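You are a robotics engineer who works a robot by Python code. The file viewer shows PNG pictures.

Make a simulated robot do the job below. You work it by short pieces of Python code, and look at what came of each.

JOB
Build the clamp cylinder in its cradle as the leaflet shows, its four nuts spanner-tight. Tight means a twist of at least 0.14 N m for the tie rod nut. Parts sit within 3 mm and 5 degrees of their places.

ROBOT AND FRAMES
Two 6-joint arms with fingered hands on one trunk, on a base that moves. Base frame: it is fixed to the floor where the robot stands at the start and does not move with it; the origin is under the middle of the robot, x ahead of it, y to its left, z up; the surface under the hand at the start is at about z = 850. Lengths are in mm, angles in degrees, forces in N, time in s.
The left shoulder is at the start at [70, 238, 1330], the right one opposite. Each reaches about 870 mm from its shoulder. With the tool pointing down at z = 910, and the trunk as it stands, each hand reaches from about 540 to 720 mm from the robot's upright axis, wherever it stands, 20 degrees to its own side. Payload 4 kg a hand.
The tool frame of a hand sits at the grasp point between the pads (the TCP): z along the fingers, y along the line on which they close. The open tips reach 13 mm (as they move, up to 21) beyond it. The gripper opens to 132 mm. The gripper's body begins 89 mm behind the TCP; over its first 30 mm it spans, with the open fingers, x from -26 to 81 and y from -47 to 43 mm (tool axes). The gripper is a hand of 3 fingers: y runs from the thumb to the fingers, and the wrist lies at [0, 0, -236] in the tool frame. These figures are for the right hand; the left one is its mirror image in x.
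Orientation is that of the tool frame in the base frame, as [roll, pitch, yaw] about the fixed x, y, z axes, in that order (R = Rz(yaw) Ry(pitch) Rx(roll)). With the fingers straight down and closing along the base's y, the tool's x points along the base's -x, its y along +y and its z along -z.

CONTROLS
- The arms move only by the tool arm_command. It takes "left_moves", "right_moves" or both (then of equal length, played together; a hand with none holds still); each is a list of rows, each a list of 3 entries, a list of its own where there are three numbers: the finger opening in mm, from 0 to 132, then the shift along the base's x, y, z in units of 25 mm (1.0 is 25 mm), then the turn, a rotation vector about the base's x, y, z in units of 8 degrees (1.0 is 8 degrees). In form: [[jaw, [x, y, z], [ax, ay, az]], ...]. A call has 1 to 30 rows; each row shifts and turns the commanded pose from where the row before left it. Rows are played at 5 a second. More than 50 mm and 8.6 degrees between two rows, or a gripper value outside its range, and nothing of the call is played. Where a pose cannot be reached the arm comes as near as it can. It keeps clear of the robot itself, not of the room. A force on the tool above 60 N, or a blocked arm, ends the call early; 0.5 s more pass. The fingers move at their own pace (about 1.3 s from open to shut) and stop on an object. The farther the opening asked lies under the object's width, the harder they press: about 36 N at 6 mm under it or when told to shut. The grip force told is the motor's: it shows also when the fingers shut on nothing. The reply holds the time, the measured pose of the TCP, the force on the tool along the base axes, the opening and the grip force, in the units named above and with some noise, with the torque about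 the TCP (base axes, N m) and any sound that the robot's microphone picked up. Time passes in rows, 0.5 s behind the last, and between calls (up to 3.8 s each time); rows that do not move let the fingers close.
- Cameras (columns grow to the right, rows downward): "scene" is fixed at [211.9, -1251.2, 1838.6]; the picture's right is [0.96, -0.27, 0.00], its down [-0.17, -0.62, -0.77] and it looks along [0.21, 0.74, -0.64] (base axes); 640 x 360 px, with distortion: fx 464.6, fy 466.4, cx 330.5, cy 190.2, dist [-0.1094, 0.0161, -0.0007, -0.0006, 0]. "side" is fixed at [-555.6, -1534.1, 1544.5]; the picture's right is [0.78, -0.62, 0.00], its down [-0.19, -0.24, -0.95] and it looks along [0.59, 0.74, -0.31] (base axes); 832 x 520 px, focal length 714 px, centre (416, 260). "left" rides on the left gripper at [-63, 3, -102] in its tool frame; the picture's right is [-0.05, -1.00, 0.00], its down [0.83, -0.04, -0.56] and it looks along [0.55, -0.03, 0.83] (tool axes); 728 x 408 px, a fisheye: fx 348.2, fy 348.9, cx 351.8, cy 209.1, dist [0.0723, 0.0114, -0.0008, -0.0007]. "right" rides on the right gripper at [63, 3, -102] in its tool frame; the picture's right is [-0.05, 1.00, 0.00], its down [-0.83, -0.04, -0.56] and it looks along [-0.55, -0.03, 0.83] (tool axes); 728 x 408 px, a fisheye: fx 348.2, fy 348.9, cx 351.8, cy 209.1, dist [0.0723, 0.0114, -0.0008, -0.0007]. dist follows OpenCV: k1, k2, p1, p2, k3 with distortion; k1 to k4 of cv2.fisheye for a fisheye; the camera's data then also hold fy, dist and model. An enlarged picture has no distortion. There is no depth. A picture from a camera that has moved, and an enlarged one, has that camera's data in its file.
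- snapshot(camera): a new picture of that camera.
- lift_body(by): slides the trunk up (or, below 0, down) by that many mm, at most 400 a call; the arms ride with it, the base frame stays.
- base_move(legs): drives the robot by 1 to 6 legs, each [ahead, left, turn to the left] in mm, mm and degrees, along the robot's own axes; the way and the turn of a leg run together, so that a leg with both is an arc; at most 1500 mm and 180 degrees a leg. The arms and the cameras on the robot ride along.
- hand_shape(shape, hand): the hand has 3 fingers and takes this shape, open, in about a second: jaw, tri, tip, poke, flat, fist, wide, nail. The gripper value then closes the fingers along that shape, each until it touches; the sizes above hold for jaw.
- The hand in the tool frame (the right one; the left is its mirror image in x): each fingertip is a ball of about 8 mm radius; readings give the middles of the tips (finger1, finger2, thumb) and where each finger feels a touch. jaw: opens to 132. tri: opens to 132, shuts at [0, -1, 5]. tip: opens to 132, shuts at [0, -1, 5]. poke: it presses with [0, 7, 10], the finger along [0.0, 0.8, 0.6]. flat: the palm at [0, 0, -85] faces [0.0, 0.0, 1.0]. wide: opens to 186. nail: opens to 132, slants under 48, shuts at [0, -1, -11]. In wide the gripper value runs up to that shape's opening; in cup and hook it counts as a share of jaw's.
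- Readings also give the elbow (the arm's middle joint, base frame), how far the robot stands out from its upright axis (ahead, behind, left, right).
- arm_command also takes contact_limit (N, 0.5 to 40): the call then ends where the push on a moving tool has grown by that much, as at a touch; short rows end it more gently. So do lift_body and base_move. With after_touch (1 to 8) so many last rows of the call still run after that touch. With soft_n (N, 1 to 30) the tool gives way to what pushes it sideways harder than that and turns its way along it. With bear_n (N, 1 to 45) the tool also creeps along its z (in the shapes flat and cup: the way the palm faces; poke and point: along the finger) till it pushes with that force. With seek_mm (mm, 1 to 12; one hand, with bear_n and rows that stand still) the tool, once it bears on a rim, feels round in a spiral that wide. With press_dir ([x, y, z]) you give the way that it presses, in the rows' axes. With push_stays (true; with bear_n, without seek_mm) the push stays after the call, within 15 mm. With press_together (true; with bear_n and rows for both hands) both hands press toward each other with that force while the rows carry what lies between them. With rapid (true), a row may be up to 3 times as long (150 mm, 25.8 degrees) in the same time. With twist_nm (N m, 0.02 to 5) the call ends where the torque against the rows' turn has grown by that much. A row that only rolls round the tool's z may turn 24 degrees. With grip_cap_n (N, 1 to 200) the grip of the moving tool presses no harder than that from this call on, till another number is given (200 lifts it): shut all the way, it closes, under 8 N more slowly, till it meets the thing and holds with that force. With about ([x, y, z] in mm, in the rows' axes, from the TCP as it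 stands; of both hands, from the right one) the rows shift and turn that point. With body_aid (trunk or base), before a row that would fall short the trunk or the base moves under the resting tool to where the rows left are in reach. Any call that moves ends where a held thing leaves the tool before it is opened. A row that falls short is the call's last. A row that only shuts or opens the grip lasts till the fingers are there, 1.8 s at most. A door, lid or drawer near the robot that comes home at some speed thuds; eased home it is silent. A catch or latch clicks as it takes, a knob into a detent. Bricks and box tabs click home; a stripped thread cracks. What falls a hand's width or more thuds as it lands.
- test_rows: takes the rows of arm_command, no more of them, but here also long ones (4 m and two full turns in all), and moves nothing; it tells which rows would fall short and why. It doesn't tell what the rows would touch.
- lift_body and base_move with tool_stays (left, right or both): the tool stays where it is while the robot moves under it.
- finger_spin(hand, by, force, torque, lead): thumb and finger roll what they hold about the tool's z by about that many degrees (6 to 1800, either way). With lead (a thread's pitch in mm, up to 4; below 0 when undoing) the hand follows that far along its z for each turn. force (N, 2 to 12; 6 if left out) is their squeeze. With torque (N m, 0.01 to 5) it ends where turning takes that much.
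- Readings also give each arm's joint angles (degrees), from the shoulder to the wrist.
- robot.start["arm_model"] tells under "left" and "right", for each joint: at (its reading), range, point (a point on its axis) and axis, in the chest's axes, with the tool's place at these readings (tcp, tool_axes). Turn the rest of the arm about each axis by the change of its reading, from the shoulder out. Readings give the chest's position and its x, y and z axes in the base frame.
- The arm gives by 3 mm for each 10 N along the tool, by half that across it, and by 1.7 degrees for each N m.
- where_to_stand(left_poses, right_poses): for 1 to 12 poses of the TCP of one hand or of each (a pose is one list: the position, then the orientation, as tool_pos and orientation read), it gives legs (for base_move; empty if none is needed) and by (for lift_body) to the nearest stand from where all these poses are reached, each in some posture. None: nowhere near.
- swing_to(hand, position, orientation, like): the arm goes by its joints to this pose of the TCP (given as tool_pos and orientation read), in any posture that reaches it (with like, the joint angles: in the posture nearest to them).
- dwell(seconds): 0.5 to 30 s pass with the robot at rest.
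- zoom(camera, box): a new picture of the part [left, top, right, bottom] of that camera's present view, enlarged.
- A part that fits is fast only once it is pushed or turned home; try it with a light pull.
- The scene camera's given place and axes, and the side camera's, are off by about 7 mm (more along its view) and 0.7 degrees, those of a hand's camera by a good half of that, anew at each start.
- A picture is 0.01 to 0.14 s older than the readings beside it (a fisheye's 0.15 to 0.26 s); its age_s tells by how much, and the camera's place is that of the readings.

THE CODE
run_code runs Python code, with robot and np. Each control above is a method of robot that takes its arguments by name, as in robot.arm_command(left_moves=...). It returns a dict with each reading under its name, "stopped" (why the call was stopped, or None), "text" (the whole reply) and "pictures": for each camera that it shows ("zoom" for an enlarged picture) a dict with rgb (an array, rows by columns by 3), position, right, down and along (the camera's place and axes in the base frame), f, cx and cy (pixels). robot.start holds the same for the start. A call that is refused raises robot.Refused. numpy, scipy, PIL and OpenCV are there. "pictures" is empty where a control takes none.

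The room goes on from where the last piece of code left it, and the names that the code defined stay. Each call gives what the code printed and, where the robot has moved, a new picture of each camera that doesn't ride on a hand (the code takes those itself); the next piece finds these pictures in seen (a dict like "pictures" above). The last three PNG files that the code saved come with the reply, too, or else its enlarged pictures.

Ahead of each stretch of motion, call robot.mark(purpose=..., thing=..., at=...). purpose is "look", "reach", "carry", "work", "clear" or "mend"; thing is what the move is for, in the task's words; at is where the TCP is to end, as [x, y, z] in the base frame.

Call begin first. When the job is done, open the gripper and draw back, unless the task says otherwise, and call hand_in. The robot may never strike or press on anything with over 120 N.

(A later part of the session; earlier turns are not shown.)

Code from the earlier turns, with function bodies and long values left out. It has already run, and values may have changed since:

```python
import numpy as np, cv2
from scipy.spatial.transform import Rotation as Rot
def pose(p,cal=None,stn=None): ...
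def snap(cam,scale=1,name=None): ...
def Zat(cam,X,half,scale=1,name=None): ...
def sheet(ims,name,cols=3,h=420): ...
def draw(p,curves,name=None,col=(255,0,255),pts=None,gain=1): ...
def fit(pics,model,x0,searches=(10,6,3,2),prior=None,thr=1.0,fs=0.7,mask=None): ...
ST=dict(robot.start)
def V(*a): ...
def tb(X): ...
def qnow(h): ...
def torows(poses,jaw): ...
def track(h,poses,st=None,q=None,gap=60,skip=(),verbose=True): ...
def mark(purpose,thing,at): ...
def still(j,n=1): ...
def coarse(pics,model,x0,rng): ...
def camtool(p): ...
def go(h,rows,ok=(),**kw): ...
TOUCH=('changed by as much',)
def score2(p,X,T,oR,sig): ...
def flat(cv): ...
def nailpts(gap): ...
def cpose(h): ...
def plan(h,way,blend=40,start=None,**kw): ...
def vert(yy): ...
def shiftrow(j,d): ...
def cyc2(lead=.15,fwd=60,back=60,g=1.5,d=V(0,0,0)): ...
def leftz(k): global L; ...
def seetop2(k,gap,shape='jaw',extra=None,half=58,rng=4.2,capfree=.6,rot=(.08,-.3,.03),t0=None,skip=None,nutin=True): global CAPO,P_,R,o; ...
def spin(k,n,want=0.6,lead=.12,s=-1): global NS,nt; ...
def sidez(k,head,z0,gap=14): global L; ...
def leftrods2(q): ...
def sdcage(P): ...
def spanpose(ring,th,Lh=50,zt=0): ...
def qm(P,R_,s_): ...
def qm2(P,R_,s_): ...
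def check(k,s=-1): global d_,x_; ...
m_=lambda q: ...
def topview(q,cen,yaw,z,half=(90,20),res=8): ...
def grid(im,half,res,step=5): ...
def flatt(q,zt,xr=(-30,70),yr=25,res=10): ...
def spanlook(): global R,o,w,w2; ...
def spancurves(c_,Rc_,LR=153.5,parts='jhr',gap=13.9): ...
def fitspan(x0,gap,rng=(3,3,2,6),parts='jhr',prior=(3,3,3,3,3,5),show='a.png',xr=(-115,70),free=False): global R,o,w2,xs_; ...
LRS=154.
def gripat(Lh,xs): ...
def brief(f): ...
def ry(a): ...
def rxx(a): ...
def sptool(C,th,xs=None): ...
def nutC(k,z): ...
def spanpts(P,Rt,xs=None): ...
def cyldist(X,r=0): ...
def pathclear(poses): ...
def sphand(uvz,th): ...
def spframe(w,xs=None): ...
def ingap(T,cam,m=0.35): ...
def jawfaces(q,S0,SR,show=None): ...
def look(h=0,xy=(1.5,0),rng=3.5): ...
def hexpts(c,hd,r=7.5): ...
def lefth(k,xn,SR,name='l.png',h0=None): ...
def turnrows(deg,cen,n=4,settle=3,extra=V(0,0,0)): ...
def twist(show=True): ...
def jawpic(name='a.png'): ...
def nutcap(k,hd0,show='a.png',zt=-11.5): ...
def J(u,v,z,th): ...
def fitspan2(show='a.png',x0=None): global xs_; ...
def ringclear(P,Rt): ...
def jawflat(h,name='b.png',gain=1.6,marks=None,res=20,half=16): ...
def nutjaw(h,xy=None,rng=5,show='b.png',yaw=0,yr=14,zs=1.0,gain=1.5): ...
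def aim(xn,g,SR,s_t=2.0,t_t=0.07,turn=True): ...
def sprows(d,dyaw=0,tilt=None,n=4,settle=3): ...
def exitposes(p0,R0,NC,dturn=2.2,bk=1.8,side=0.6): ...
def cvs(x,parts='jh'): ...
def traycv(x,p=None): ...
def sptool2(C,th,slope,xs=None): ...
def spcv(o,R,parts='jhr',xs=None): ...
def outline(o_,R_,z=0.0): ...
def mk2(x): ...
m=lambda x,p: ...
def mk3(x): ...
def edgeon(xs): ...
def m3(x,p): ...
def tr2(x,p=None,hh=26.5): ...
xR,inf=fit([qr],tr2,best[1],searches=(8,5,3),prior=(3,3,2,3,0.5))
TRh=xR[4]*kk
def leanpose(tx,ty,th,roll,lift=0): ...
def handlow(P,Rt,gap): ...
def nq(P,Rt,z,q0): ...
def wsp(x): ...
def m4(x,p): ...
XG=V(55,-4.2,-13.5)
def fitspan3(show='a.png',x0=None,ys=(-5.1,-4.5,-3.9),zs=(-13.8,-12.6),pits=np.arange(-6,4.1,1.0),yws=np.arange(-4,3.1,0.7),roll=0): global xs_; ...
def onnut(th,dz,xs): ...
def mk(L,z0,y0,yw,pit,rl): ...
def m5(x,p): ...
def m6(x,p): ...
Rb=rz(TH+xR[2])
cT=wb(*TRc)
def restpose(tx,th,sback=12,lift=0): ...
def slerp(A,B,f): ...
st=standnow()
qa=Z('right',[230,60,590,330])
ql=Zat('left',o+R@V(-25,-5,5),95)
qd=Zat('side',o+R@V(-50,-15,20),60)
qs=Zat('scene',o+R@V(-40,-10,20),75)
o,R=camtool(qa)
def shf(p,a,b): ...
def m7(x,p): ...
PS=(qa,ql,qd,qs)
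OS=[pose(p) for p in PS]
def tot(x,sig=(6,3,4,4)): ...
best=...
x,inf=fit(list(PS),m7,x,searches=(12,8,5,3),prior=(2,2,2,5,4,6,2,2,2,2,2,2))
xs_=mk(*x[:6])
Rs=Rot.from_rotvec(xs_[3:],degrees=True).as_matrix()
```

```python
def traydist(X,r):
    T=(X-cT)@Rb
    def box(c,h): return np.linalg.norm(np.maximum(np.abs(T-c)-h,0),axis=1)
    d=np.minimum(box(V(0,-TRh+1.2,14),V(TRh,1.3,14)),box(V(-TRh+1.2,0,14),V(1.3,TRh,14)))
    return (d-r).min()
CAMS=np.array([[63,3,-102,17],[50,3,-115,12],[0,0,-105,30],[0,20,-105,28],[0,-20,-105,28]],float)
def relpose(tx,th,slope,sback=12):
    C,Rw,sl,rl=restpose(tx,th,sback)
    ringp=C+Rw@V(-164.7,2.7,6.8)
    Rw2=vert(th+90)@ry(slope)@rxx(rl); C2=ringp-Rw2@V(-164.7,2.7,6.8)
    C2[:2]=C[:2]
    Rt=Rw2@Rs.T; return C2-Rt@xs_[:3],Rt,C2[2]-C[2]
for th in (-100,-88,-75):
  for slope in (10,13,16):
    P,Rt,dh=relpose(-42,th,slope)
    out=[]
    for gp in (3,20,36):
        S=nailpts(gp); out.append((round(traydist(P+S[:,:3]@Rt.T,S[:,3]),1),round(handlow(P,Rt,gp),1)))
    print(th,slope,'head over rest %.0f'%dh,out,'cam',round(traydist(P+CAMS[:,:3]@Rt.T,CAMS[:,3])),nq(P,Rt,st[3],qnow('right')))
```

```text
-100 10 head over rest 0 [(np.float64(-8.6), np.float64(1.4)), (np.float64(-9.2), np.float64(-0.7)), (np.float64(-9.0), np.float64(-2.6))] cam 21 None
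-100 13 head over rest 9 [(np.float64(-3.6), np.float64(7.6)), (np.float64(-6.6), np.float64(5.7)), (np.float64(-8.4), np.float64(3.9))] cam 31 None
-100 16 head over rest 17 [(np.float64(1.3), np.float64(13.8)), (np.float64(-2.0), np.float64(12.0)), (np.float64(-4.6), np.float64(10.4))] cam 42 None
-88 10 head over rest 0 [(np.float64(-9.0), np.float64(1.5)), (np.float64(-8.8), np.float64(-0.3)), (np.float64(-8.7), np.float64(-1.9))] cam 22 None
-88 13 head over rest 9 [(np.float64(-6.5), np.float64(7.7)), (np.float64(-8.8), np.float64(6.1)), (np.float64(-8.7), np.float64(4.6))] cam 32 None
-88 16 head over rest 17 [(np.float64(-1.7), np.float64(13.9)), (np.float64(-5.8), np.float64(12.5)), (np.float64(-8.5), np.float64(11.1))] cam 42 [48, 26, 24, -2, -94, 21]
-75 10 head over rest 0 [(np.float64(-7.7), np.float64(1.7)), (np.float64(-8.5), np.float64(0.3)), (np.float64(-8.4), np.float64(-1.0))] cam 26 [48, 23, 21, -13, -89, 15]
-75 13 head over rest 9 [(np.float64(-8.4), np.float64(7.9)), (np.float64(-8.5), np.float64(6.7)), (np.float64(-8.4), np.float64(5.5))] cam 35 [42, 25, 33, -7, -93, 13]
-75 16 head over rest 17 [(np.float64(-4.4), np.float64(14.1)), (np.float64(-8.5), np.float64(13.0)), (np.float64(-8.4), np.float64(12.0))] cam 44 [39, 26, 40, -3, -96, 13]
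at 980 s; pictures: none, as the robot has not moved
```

```python
def restpose(tx,th,sback=12,lift=0,side='v'):
    nrm=xR[2]-90 if side=='v' else xR[2]-180
    sk=np.radians(th-nrm); sl=np.degrees(np.arcsin((28.0-1.8)/(164.7-sback))); rl=-np.degrees(np.arctan(np.sin(np.radians(sl))*np.tan(sk)))
    Rw=vert(th+90)@ry(sl)@rxx(rl)
    P=cT+Rb@(V(tx,-TRh+1.2,28.0+lift) if side=='v' else V(-TRh+1.2,tx,28.0+lift))
    return P-Rw@V(-sback,2,5),Rw,sl,rl
def relpose(tx,th,slope,sback=12,side='v'):
    C,Rw,sl,rl=restpose(tx,th,sback,side=side)
    ringp=C+Rw@V(-164.7,2.7,6.8)
    Rw2=vert(th+90)@ry(slope)@rxx(rl); C2=ringp-Rw2@V(-164.7,2.7,6.8)
    C2[:2]=C[:2]
    Rt=Rw2@Rs.T; return C2-Rt@xs_[:3],Rt,C2[2]-C[2]
for side,tx,th in (('v',-48,-125),('v',-48,-135),('u',-46,-165),('u',-46,-180),('u',-46,-195)):
  for slope in (11,14):
    P,Rt,dh=relpose(tx,th,slope,8,side)
    out=[]
    for gp in (3,20,36):
        S=nailpts(gp); out.append((int(traydist(P+S[:,:3]@Rt.T,S[:,3])),int(handlow(P,Rt,gp))))
    print(side,th,slope,'over rest %.0f'%dh,out,[nq(P,Rt,z,qnow('right')) for z in (1354,1260)])
```

```text
v -125 11 over rest 4 [(4, 3), (4, 0), (3, -1)] [None, None]
v -125 14 over rest 12 [(9, 9), (8, 7), (7, 4)] [None, [51, 32, 32, 18, -117, 51]]
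v -135 11 over rest 4 [(10, 2), (10, 0), (11, -3)] [None, None]
v -135 14 over rest 12 [(13, 9), (13, 6), (12, 4)] [None, [51, 34, 31, 25, -116, 59]]
u -165 11 over rest 4 [(1, 3), (3, 2), (8, 1)] [None, None]
u -165 14 over rest 12 [(0, 9), (2, 8), (7, 7)] [None, [52, 31, 31, 31, -113, 98]]
u -180 11 over rest 4 [(3, 3), (5, 1), (7, 0)] [None, [50, 34, 31, 42, -109, 110]]
u -180 14 over rest 12 [(3, 9), (4, 8), (7, 6)] [None, [46, 34, 40, 44, -111, 114]]
u -195 11 over rest 4 [(5, 3), (9, 1), (10, 0)] [None, [41, 37, 44, 56, -104, 128]]
u -195 14 over rest 12 [(6, 9), (8, 7), (9, 5)] [None, [38, 37, 49, 55, -105, 130]]
at 980 s; pictures: none, as the robot has not moved
```

```python
xE=xs_.copy()
for th in (-110,-100,-90):
  for roll in (-20,-30,-40):
    P,Rt,sl=leanpose(-46,-TRh+1.2+6,th,roll)
    out=[]
    for gp in (3,20,36,44):
        S=nailpts(gp); out.append((int(traydist(P+S[:,:3]@Rt.T,S[:,3])),int(handlow(P,Rt,gp))))
    print(th,roll,round(sl,1),out,'cam',int(traydist(P+CAMS[:,:3]@Rt.T,CAMS[:,3])),int(((P+CAMS[:,:3]@Rt.T)[:,2]-CAMS[:,3]).min()-848.5),nq(P,Rt,st[3],qnow('right')))
```

```text
-110 -20 10.8 [(7, 6), (6, 7), (5, 7), (5, 8)] cam 16 44 None
-110 -30 11.3 [(14, 9), (14, 8), (13, 6), (13, 5)] cam 13 41 None
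-110 -40 11.7 [(18, 6), (18, 3), (19, 0), (19, -1)] cam 10 38 None
-100 -20 10.8 [(1, 6), (0, 7), (-1, 7), (-2, 8)] cam 16 44 None
-100 -30 11.3 [(8, 9), (6, 8), (5, 6), (5, 5)] cam 13 41 [46, 21, 24, -20, -92, 54]
-100 -40 11.7 [(13, 6), (13, 3), (13, 0), (13, -1)] cam 11 38 [42, 18, 30, -26, -94, 62]
-90 -20 10.8 [(-3, 6), (-6, 7), (-7, 7), (-8, 8)] cam 17 44 [47, 22, 24, -16, -90, 38]
-90 -30 11.3 [(1, 9), (0, 8), (-1, 6), (-1, 5)] cam 15 41 [38, 21, 38, -20, -93, 45]
-90 -40 11.7 [(6, 6), (5, 3), (5, 0), (5, -1)] cam 13 38 [34, 19, 43, -27, -93, 53]
at 980 s; pictures: none, as the robot has not moved
```

```python
P,Rt,sl=leanpose(-45,-TRh+1.2+10,-97,-35)
# two degrees steeper, about the ring's foot
foot=P+Rt@(xE[:3]+Rs@V(-160,-5,6)); Q=Rot.from_rotvec((Rt@Rs@rxx(35))[:,1]*1.5,degrees=True).as_matrix()
P=foot+Q@(P-foot); Rt=Q@Rt; print('slope',np.degrees(np.arcsin((Rt@Rs)[2,0])))
PF,RtF=P,Rt
p0,R0=cpose('right')
way=[(p0+V(0,0,10),R0),(PF*0.75+p0*0.25+V(0,0,17),slerp(R0,RtF,0.85)),(PF+V(0,0,9),RtF)]
poses=plan('right',way,blend=10,v=14,w=6); qa_=track('right',poses,skip=('table','tray'))
S=nailpts(3)
print([int(spanpts(*p)[:,2].min()-848.5) for p in poses],[int(traydist(p[0]+S[:,:3]@p[1].T,S[:,3])) for p in poses],[int(traydist(spanpts(*p),0)) for p in poses])
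mark('mend','spanner',PF)
r=go('right',torows(poses,0)+still(0,1),ok=TOUCH)
print(ST['right_fingertips'])
w=snap('right'); o,R=camtool(w); hd=o+R@xE[:3]
ql=Zat('left',hd+V(0,-25,-8),80); qs=Zat('scene',hd+V(0,-40,-8),80)
sheet([np.clip(ql['rgb']*1.4,0,255).astype(np.uint8),draw(w,spcv(o,R))],'a.png',2,480)
```

```text
slope 13.00338118108669
  10 rows; q min [  15.   20.   39.  -21. -112.   33.] max [ 39.  30.  78.  12. -97.  54.] end [ 39.  20.  39. -21. -97.  54.] margin 2.8 max step 7.2 clear (89, 'nuts/cam')
[-1, 2, 9, 11, 14, 15, 16, 17, 13, 10, 8] [51, 54, 56, 52, 48, 41, 35, 29, 21, 15, 13] [60, 62, 62, 54, 45, 38, 30, 24, 18, 14, 13]
t=982.7 right tb=[ 253.82 -226.11  877.5 ] pos=[661.7, -327.9, 877.5] ori=[156.6, 34.3, 95.5] F=[1.0, -0.1, -1.3] T=[0.02, 0.03, 0.01] gap=2.4 grip=10.1 q=[ 37.  21.  43. -20. -98.  54.]
   stopped: None | right_touch: [[7.1, -0.2, -20.6], [-9.2, 6.3, -10.5], [-2.6, -7.0, -10.7]] | right joints allow a turn about the tool's z of: [110.0, -220.0]
[[12.4, 3.3, -15.3], [-12.2, 11.3, -11.5], [0.1, -12.0, -11.1]]
at 983 s; pictures: scene, side, a.png
```

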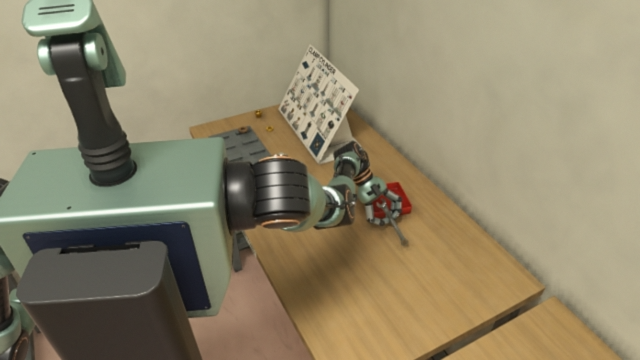

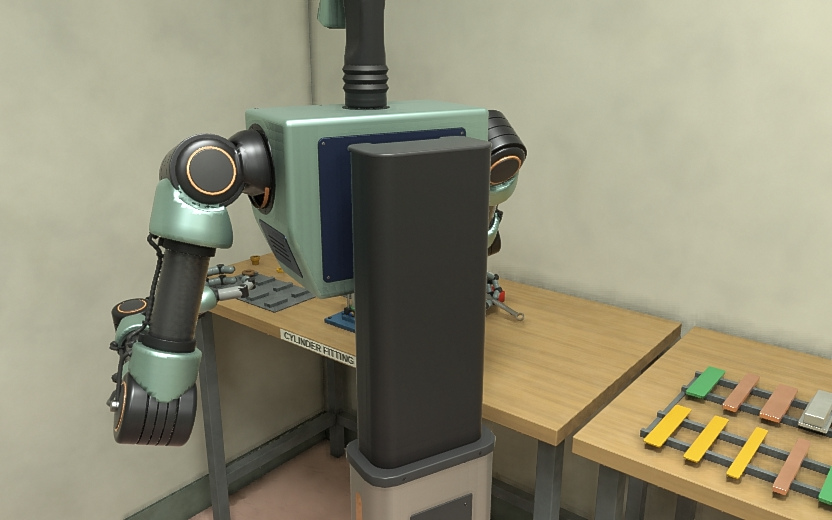

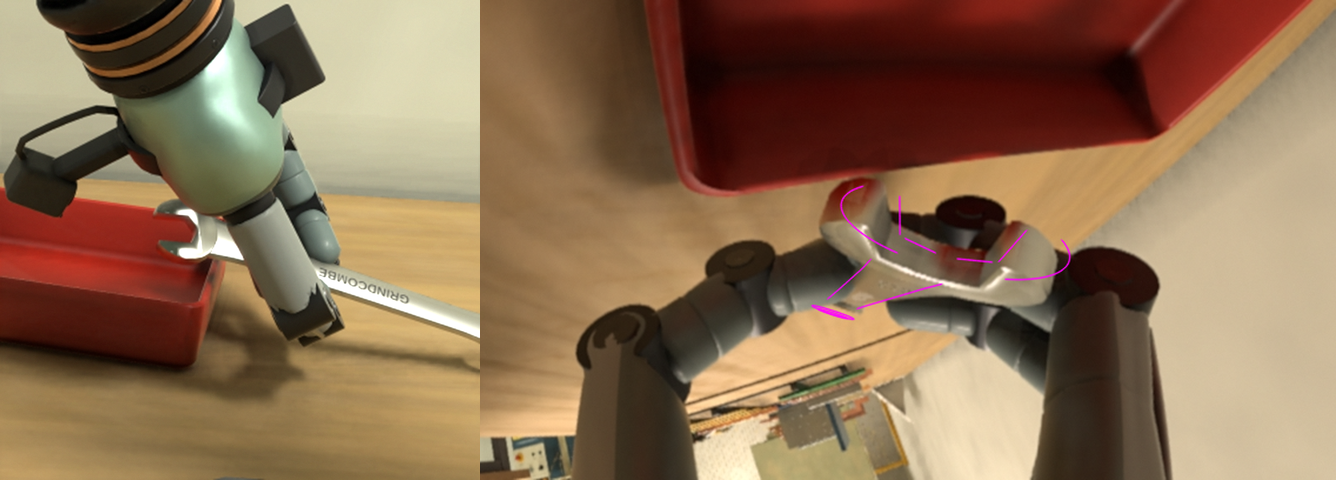

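```python
r=go('right',[shiftrow(0,V(0,0,-z)) for z in (2,2.5,2.5,2,1.5,1.2,1.2,1.2,1)],ok=TOUCH,contact_limit=1.8)
print(tb(cpose('right')[0]),tb(PF),ST['right_fingertips'])
w=snap('right'); o,R=camtool(w); hd=o+R@xE[:3]
ql=Zat('left',hd+V(0,-25,-8),60); qd=Zat('side',o+R@(xE[:3]+Rs@V(-120,0,0)),55)
sheet([np.clip(ql['rgb']*1.3,0,255).astype(np.uint8),w['rgb'],qd['rgb']],'a.png',3,380)
```

```text
t=984.8 right tb=[ 256.12 -225.9   865.9 ] pos=[663.9, -327.2, 865.9] ori=[156.6, 34.2, 95.6] F=[0.0, 0.5, -1.1] T=[-0.04, -0.04, 0.0] gap=2.7 grip=9.8 q=[ 38.  20.  38. -21. -95.  55.]
   stopped: stopped in row 8 (right hand): the force on the tool changed by as much as was asked; the commanded pose now lies on the row's line, as far along as the tool got | right_touch: [[6.6, 1.3, -19.7], [-8.6, 6.1, -11.6], [-1.7, -6.0, -12.4]] | right joints allow a turn about the tool's z of: [110.0, -220.0] | stopped in row 8 (right hand): the force on the tool changed by as much as was asked; the commanded pose now lies on the row's line, as far along as the tool got
[ 254.39 -227.38  866.18] [ 254.33 -226.87  867.95] [[12.4, 3.3, -15.3], [-12.2, 11.3, -11.5], [0.1, -12.0, -11.1]]
at 985 s; pictures: scene, side, a.png
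```

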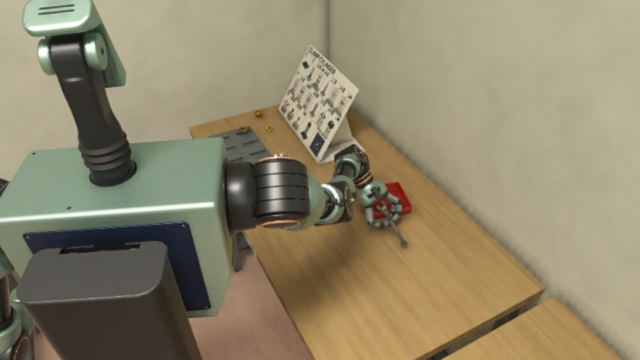

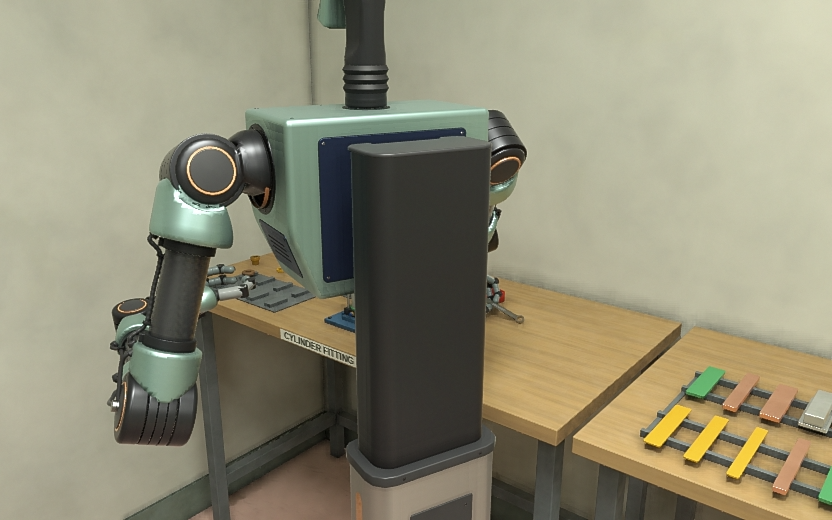

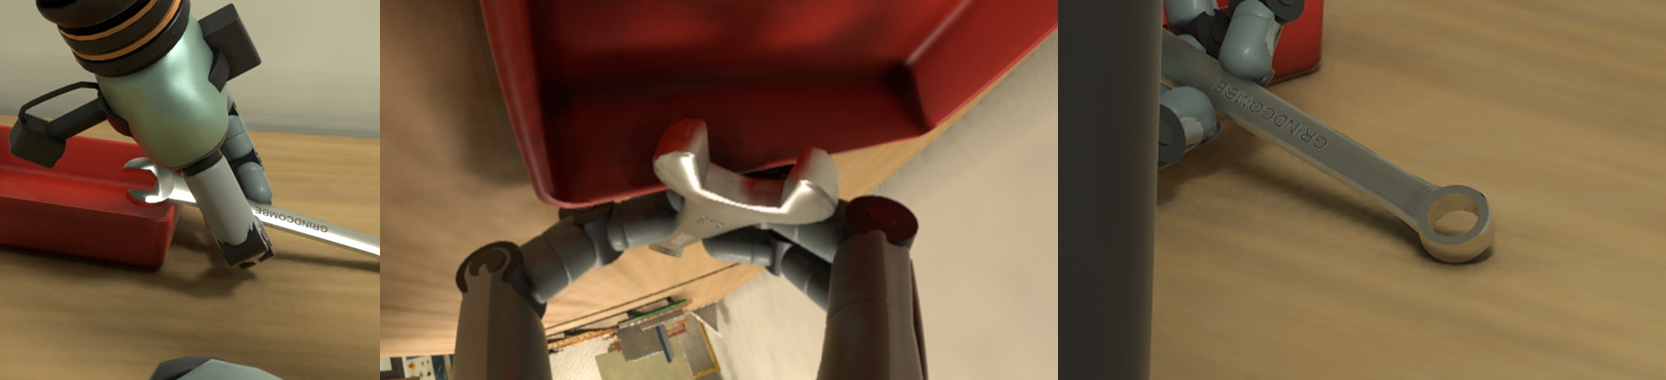

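```python
import inspect
print(ST['text'])
P,Rt=cpose('right')[:2]
print(P,Rt, xs_, xE, XG)
pr=snap('right',1,'a.png')
a=Zat('scene',P,130,1,'b.png')
b=Zat('left',P,130,1,'c.png')
```

```text
t: 984.8
left_tool_pos: [8.8, -284.3, 1080.1]
left_orientation: [-0.9, 83.9, 12.6]
left_contact_force: [0.4, 0.4, 0.5]
left_ft_torque: [0.0, 0.0, -0.01]
left_finger_gap: 29.4
left_finger_force: 0.1
left_shape: nail
left_fingertips: [[-11.8, 23.3, -11.7], [12.1, 22.8, -11.1], [-0.3, -24.1, -12.0]]
left_joint angles: [-15.4, 18.6, 0.0, 112.2, 111.9, -61.0, 3.1]
left_elbow: [-294.6, -648.1, 1052.4]
right_tool_pos: [663.9, -327.2, 865.9]
right_orientation: [156.6, 34.2, 95.6]
right_contact_force: [0.0, 0.5, -1.1]
right_ft_torque: [-0.04, -0.04, 0.0]
right_finger_gap: 2.7
right_finger_force: 9.8
right_shape: nail
right_fingertips: [[12.4, 3.3, -15.3], [-12.2, 11.3, -11.5], [0.1, -12.0, -11.1]]
right_touch: [[6.6, 1.3, -19.7], [-8.6, 6.1, -11.6], [-1.7, -6.0, -12.4]]
right_joint angles: [38.3, 20.3, 0.0, 37.9, -21.0, -95.2, 54.8]
right_elbow: [423.9, -492.7, 1138.1]
right joints allow a turn about the tool's z of: [110.0, -220.0]
trunk travel left (down, up): [-800.0, 140.0]
robot x, y, heading: [38.8, -717.6, 81.7]
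stands out: [624.0, 256.0, 402.0, 601.0]
chest position: [39.1, -713.8, 1354.3]
chest axes: [[0.1442, 0.9896, -0.0022], [-0.9896, 0.1442, 0.0004], [0.0007, 0.0021, 1.0]]
stopped in row 8 (right hand): the force on the tool changed by as much as was asked; the commanded pose now lies on the row's line, as far along as the tool got
[ 662.53 -329.02  866.18] [[-0.08  0.89  0.45]
 [ 0.82  0.31 -0.47]
 [-0.56  0.33 -0.76]] [ 35.5   14.72 -53.83 -11.19  41.32  23.26] [ 35.5   14.72 -53.83 -11.19  41.32  23.26] [ 55.   -4.2 -13.5]
at 985 s; pictures: scene, side, a.png, b.png, c.png
```

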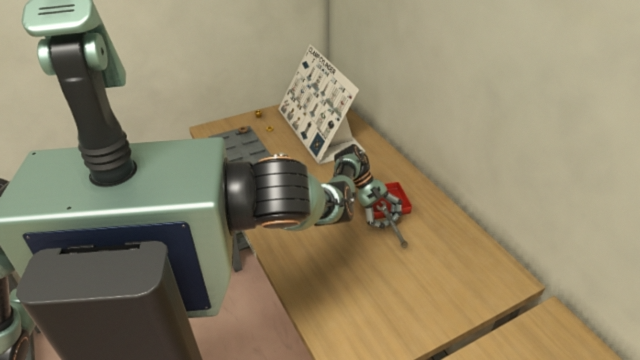

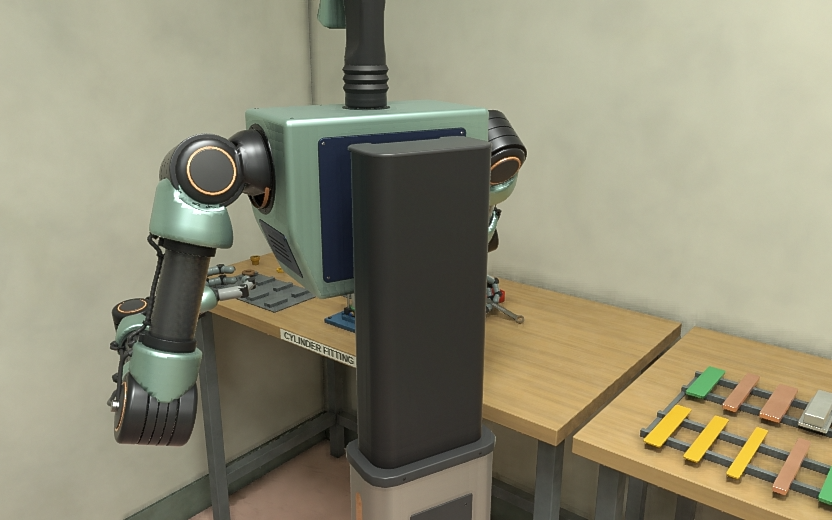

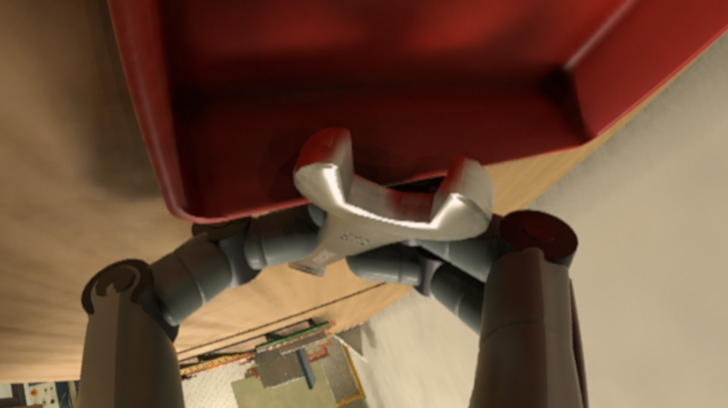

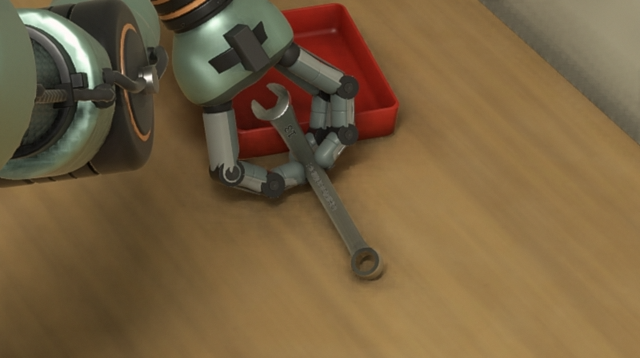

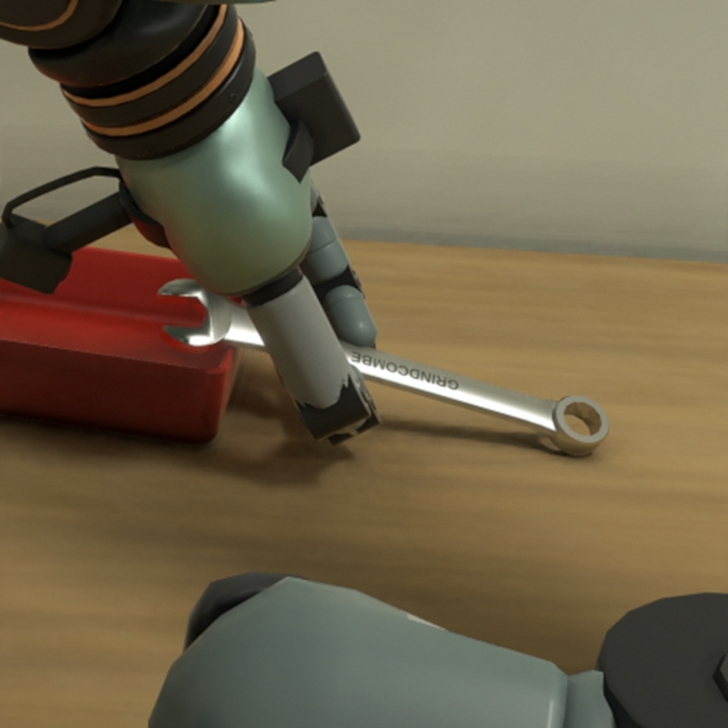

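```python
import dis
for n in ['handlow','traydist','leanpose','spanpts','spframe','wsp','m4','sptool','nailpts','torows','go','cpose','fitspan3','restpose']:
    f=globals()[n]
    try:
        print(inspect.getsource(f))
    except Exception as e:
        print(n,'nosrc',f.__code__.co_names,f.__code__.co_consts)
for g in (3,6,11,17,25,34,42,46):
    print(g,handlow(P,Rt,g))
```

```text
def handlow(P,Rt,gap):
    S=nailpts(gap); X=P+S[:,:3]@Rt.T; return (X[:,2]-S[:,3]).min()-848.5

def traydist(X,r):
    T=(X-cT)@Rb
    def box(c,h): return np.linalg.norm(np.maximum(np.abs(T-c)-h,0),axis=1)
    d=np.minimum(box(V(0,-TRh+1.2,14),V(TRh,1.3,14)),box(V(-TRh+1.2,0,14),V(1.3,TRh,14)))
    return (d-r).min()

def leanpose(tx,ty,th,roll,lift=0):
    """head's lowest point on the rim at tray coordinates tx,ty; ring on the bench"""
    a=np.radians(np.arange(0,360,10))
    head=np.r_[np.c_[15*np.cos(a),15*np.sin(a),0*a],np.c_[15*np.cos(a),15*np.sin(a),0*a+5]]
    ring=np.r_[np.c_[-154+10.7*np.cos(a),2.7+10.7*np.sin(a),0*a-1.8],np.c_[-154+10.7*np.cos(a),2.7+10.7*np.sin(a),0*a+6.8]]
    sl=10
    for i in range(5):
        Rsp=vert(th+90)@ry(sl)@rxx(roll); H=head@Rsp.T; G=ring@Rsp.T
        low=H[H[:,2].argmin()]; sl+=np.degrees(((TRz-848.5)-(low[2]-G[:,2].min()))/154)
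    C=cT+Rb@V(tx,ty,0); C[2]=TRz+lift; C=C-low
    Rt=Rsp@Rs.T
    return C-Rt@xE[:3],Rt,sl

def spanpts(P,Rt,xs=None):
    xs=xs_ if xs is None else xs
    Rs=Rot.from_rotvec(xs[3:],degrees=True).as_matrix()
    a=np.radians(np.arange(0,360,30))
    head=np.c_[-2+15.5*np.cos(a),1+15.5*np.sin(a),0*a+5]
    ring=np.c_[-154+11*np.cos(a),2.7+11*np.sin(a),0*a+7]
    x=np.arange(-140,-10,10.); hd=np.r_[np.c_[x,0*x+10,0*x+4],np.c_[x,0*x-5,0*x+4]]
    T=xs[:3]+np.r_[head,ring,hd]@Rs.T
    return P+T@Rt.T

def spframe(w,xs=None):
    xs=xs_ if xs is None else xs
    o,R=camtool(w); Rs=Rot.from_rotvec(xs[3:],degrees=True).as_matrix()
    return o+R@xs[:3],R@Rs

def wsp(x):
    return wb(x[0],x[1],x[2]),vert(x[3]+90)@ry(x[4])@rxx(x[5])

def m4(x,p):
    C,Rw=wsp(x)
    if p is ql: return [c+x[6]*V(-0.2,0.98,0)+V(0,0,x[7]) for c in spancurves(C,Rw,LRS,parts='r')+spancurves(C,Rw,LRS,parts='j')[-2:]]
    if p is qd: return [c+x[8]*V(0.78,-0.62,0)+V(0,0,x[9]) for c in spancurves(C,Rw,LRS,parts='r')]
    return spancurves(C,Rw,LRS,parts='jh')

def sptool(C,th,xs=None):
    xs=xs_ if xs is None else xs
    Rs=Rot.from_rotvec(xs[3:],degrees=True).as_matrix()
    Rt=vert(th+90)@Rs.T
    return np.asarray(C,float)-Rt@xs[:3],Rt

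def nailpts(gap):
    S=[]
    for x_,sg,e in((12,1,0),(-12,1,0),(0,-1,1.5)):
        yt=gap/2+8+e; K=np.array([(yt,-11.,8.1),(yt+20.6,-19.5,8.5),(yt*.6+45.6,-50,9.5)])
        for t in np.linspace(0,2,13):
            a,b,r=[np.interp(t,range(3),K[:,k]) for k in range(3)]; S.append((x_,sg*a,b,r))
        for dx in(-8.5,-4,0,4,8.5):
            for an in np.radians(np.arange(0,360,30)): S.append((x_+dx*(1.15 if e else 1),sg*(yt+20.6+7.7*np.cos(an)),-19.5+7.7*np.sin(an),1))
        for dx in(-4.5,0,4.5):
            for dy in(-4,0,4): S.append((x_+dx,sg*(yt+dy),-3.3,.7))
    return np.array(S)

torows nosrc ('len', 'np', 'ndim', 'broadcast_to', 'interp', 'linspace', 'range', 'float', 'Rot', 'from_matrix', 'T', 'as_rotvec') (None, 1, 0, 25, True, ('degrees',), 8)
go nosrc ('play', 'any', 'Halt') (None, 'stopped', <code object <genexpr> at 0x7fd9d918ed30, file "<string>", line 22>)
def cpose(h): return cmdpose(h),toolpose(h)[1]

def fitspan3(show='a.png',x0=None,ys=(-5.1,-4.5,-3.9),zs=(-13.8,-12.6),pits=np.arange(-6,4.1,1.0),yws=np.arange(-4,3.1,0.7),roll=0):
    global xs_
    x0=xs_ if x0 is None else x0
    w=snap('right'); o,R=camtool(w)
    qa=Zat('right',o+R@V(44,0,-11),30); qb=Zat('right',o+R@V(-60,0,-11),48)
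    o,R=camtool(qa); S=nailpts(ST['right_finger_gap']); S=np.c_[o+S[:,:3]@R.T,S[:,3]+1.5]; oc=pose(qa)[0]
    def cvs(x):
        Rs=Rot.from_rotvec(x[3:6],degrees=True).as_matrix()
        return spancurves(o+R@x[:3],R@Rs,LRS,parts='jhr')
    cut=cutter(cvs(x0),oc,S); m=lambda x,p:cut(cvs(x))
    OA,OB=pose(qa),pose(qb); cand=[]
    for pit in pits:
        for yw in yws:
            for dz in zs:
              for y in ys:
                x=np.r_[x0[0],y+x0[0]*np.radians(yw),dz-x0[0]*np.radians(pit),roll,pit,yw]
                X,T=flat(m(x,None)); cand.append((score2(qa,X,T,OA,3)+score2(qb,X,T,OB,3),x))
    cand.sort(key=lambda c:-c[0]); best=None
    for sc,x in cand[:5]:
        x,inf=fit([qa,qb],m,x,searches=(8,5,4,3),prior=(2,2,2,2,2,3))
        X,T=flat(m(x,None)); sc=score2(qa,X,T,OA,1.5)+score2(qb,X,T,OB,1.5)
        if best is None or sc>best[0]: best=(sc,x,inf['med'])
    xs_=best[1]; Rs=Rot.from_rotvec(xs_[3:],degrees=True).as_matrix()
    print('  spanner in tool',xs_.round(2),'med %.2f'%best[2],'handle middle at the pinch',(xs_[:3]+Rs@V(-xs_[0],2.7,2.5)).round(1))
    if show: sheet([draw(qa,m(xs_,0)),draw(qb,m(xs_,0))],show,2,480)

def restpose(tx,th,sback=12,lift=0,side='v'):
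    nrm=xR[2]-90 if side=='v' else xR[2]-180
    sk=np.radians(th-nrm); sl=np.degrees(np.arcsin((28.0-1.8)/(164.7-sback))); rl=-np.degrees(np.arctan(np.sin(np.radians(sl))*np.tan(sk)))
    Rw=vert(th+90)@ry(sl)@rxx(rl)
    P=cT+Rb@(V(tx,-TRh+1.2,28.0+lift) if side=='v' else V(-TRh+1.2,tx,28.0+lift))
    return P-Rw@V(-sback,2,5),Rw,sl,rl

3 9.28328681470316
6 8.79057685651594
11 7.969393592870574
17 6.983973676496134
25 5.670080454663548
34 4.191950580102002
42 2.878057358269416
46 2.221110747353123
at 985 s; pictures: none, as the robot has not moved
```

```python
def hd_tray(P,Rt,gap):
    S=nailpts(gap); X=P+S[:,:3]@Rt.T
    return traydist(X,S[:,3])
ax=np.cross(Rt[:,1],V(0,0,1)); ax/=np.linalg.norm(ax); print(ax, Rt[:,0])
gaps=[6,11,17,25,34,42,46]
for un in (0,0.8,1.5):
  for axx in (ax,Rt[:,0]):
    out=[]
    for i,g in enumerate(gaps):
        R2=Rot.from_rotvec(-axx*un*i,degrees=True).as_matrix()@Rt
        cam=P+R2@V(63,3,-102)
        out.append((round(handlow(P,R2,g),1),round(hd_tray(P,R2,g),1),round(R2[2,1],2)))
    print(un,out)
```

```text
[ 0.33 -0.94  0.  ] [-0.08  0.82 -0.56]
0 [(np.float64(8.8), np.float64(7.4), np.float64(0.33)), (np.float64(8.0), np.float64(7.1), np.float64(0.33)), (np.float64(7.0), np.float64(6.7), np.float64(0.33)), (np.float64(5.7), np.float64(6.5), np.float64(0.33)), (np.float64(4.2), np.float64(5.9), np.float64(0.33)), (np.float64(2.9), np.float64(5.9), np.float64(0.33)), (np.float64(2.2), np.float64(5.7), np.float64(0.33))]
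0 [(np.float64(8.8), np.float64(7.4), np.float64(0.33)), (np.float64(8.0), np.float64(7.1), np.float64(0.33)), (np.float64(7.0), np.float64(6.7), np.float64(0.33)), (np.float64(5.7), np.float64(6.5), np.float64(0.33)), (np.float64(4.2), np.float64(5.9), np.float64(0.33)), (np.float64(2.9), np.float64(5.9), np.float64(0.33)), (np.float64(2.2), np.float64(5.7), np.float64(0.33))]
0.8 [(np.float64(8.8), np.float64(7.4), np.float64(0.33)), (np.float64(8.5), np.float64(6.8), np.float64(0.32)), (np.float64(8.1), np.float64(5.9), np.float64(0.3)), (np.float64(7.6), np.float64(5.0), np.float64(0.29)), (np.float64(7.0), np.float64(4.3), np.float64(0.28)), (np.float64(6.6), np.float64(3.3), np.float64(0.26)), (np.float64(6.9), np.float64(2.5), np.float64(0.25))]
0.8 [(np.float64(8.8), np.float64(7.4), np.float64(0.33)), (np.float64(7.5), np.float64(7.1), np.float64(0.34)), (np.float64(6.0), np.float64(6.8), np.float64(0.35)), (np.float64(4.0), np.float64(6.6), np.float64(0.36)), (np.float64(1.8), np.float64(6.5), np.float64(0.37)), (np.float64(-0.3), np.float64(6.4), np.float64(0.38)), (np.float64(-1.7), np.float64(6.8), np.float64(0.39))]
1.5 [(np.float64(8.8), np.float64(7.4), np.float64(0.33)), (np.float64(9.0), np.float64(6.6), np.float64(0.3)), (np.float64(9.2), np.float64(5.4), np.float64(0.28)), (np.float64(9.3), np.float64(4.0), np.float64(0.25)), (np.float64(9.4), np.float64(2.4), np.float64(0.23)), (np.float64(9.9), np.float64(0.9), np.float64(0.2)), (np.float64(10.5), np.float64(-0.5), np.float64(0.18))]
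1.5 [(np.float64(8.8), np.float64(7.4), np.float64(0.33)), (np.float64(7.1), np.float64(7.1), np.float64(0.35)), (np.float64(5.1), np.float64(7.0), np.float64(0.37)), (np.float64(2.6), np.float64(6.7), np.float64(0.39)), (np.float64(-0.3), np.float64(6.7), np.float64(0.41)), (np.float64(-3.0), np.float64(7.3), np.float64(0.42)), (np.float64(-5.1), np.float64(8.1), np.float64(0.44))]
at 985 s; pictures: none, as the robot has not moved
```

```python
mark('mend','spanner: let it lie flat on the tray rim to grip it square',P)
rows=[[g,[0,0,0.008 if i else 0],list(-ax*(0.6 if i else 0)/8)] for i,g in enumerate(gaps)]+still(46,2)
r=go('right',rows,ok=TOUCH,contact_limit=6)
print(ST['stopped'],ST.get('heard'),ST['right_contact_force'],ST['right_finger_gap'],ST['right_tool_pos'],ST['right_orientation'],ST.get('right_touch'))
pr=snap('right',1,'a.png')
a=Zat('scene',P,130,1,'b.png')
b=Zat('left',P,130,1,'c.png')
```

```text
t=987.1 right tb=[ 253.77 -227.23  868.  ] pos=[661.9, -329.0, 868.0] ori=[160.6, 35.2, 97.8] F=[0.7, -1.4, -0.7] T=[-0.05, 0.0, 0.0] gap=47.7 grip=0.1 q=[ 40.  21.  35. -19. -96.  52.]
   stopped: None | left_mean force: [0.19, 0.04, 0.18] | right_mean force: [0.05, -0.29, -0.15] | right joints allow a turn about the tool's z of: [120.0, -220.0]
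None thud [0.7, -1.4, -0.7] 47.7 [661.9, -329.0, 868.0] [160.6, 35.2, 97.8] [[6.6, 1.3, -19.7], [-8.6, 6.1, -11.6], [-1.7, -6.0, -12.4]]
at 987 s; pictures: scene, side, a.png, b.png, c.png
```

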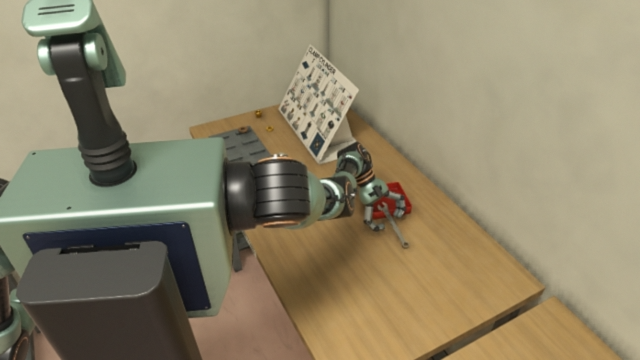

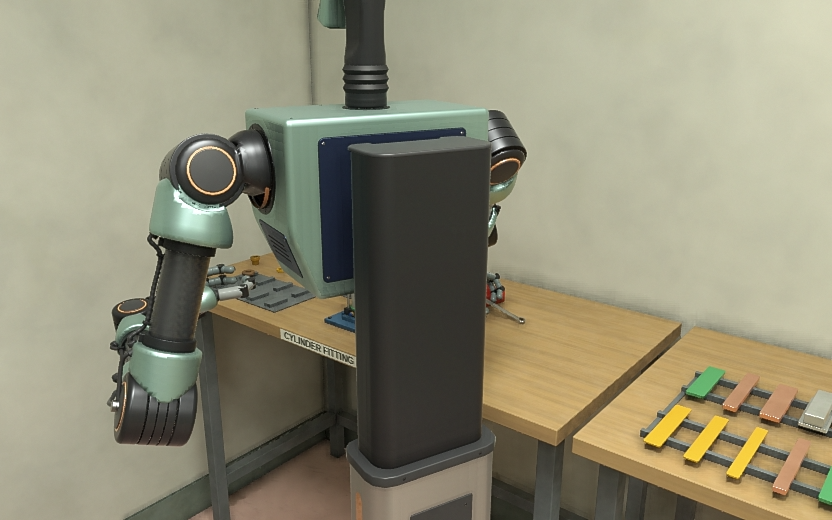

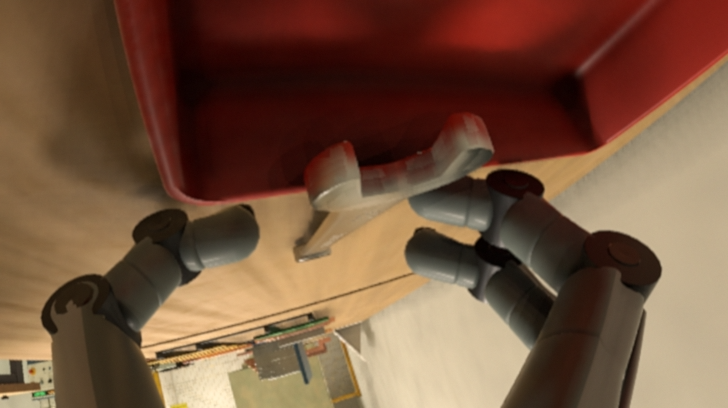

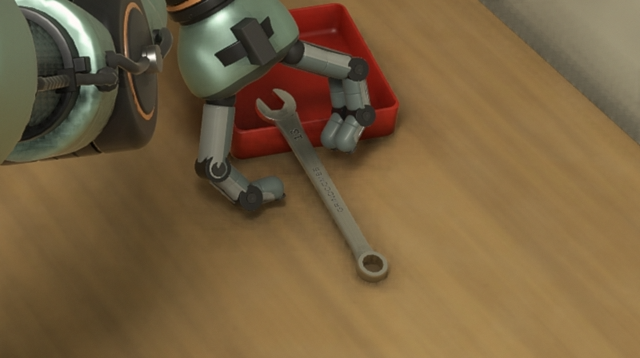

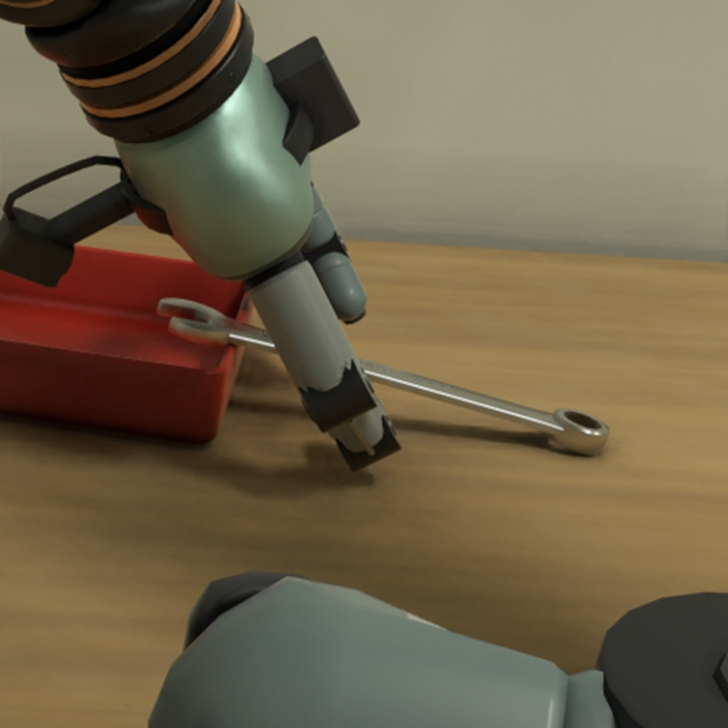

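```python
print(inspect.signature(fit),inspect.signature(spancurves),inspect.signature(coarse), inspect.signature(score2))
Rs=Rot.from_rotvec(xE[3:],degrees=True).as_matrix()
w=snap('right'); o,R=camtool(w)
print('vision-cmd',o-cpose('right')[0])
C0=P+Rt@xE[:3]; print(tb(C0), (Rt@Rs).round(2))
x0=np.r_[tb(C0)[:2]+V(2.7,0),C0[2]-6,-97,11,0,0,0,0,0]
Cw,Rw=wsp(x0)
qa=Zat('right',Cw-Rw[:,0]*5,32); qb=Zat('right',Cw-Rw[:,0]*120,50)
ql=Zat('left',Cw-Rw[:,0]*75,105); qs=Zat('scene',Cw-Rw[:,0]*75,100)
cv=spancurves(Cw,Rw,LRS,parts='jhr')
sheet([draw(q,cv) for q in (qa,qb,ql,qs)],'a.png',2,480)
```

```text
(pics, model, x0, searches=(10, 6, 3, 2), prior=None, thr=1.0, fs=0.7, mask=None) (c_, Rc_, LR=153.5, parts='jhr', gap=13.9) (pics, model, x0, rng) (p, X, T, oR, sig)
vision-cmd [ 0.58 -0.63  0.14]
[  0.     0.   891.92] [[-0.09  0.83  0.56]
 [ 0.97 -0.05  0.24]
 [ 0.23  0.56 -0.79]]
at 987 s; pictures: scene, side, a.png
```

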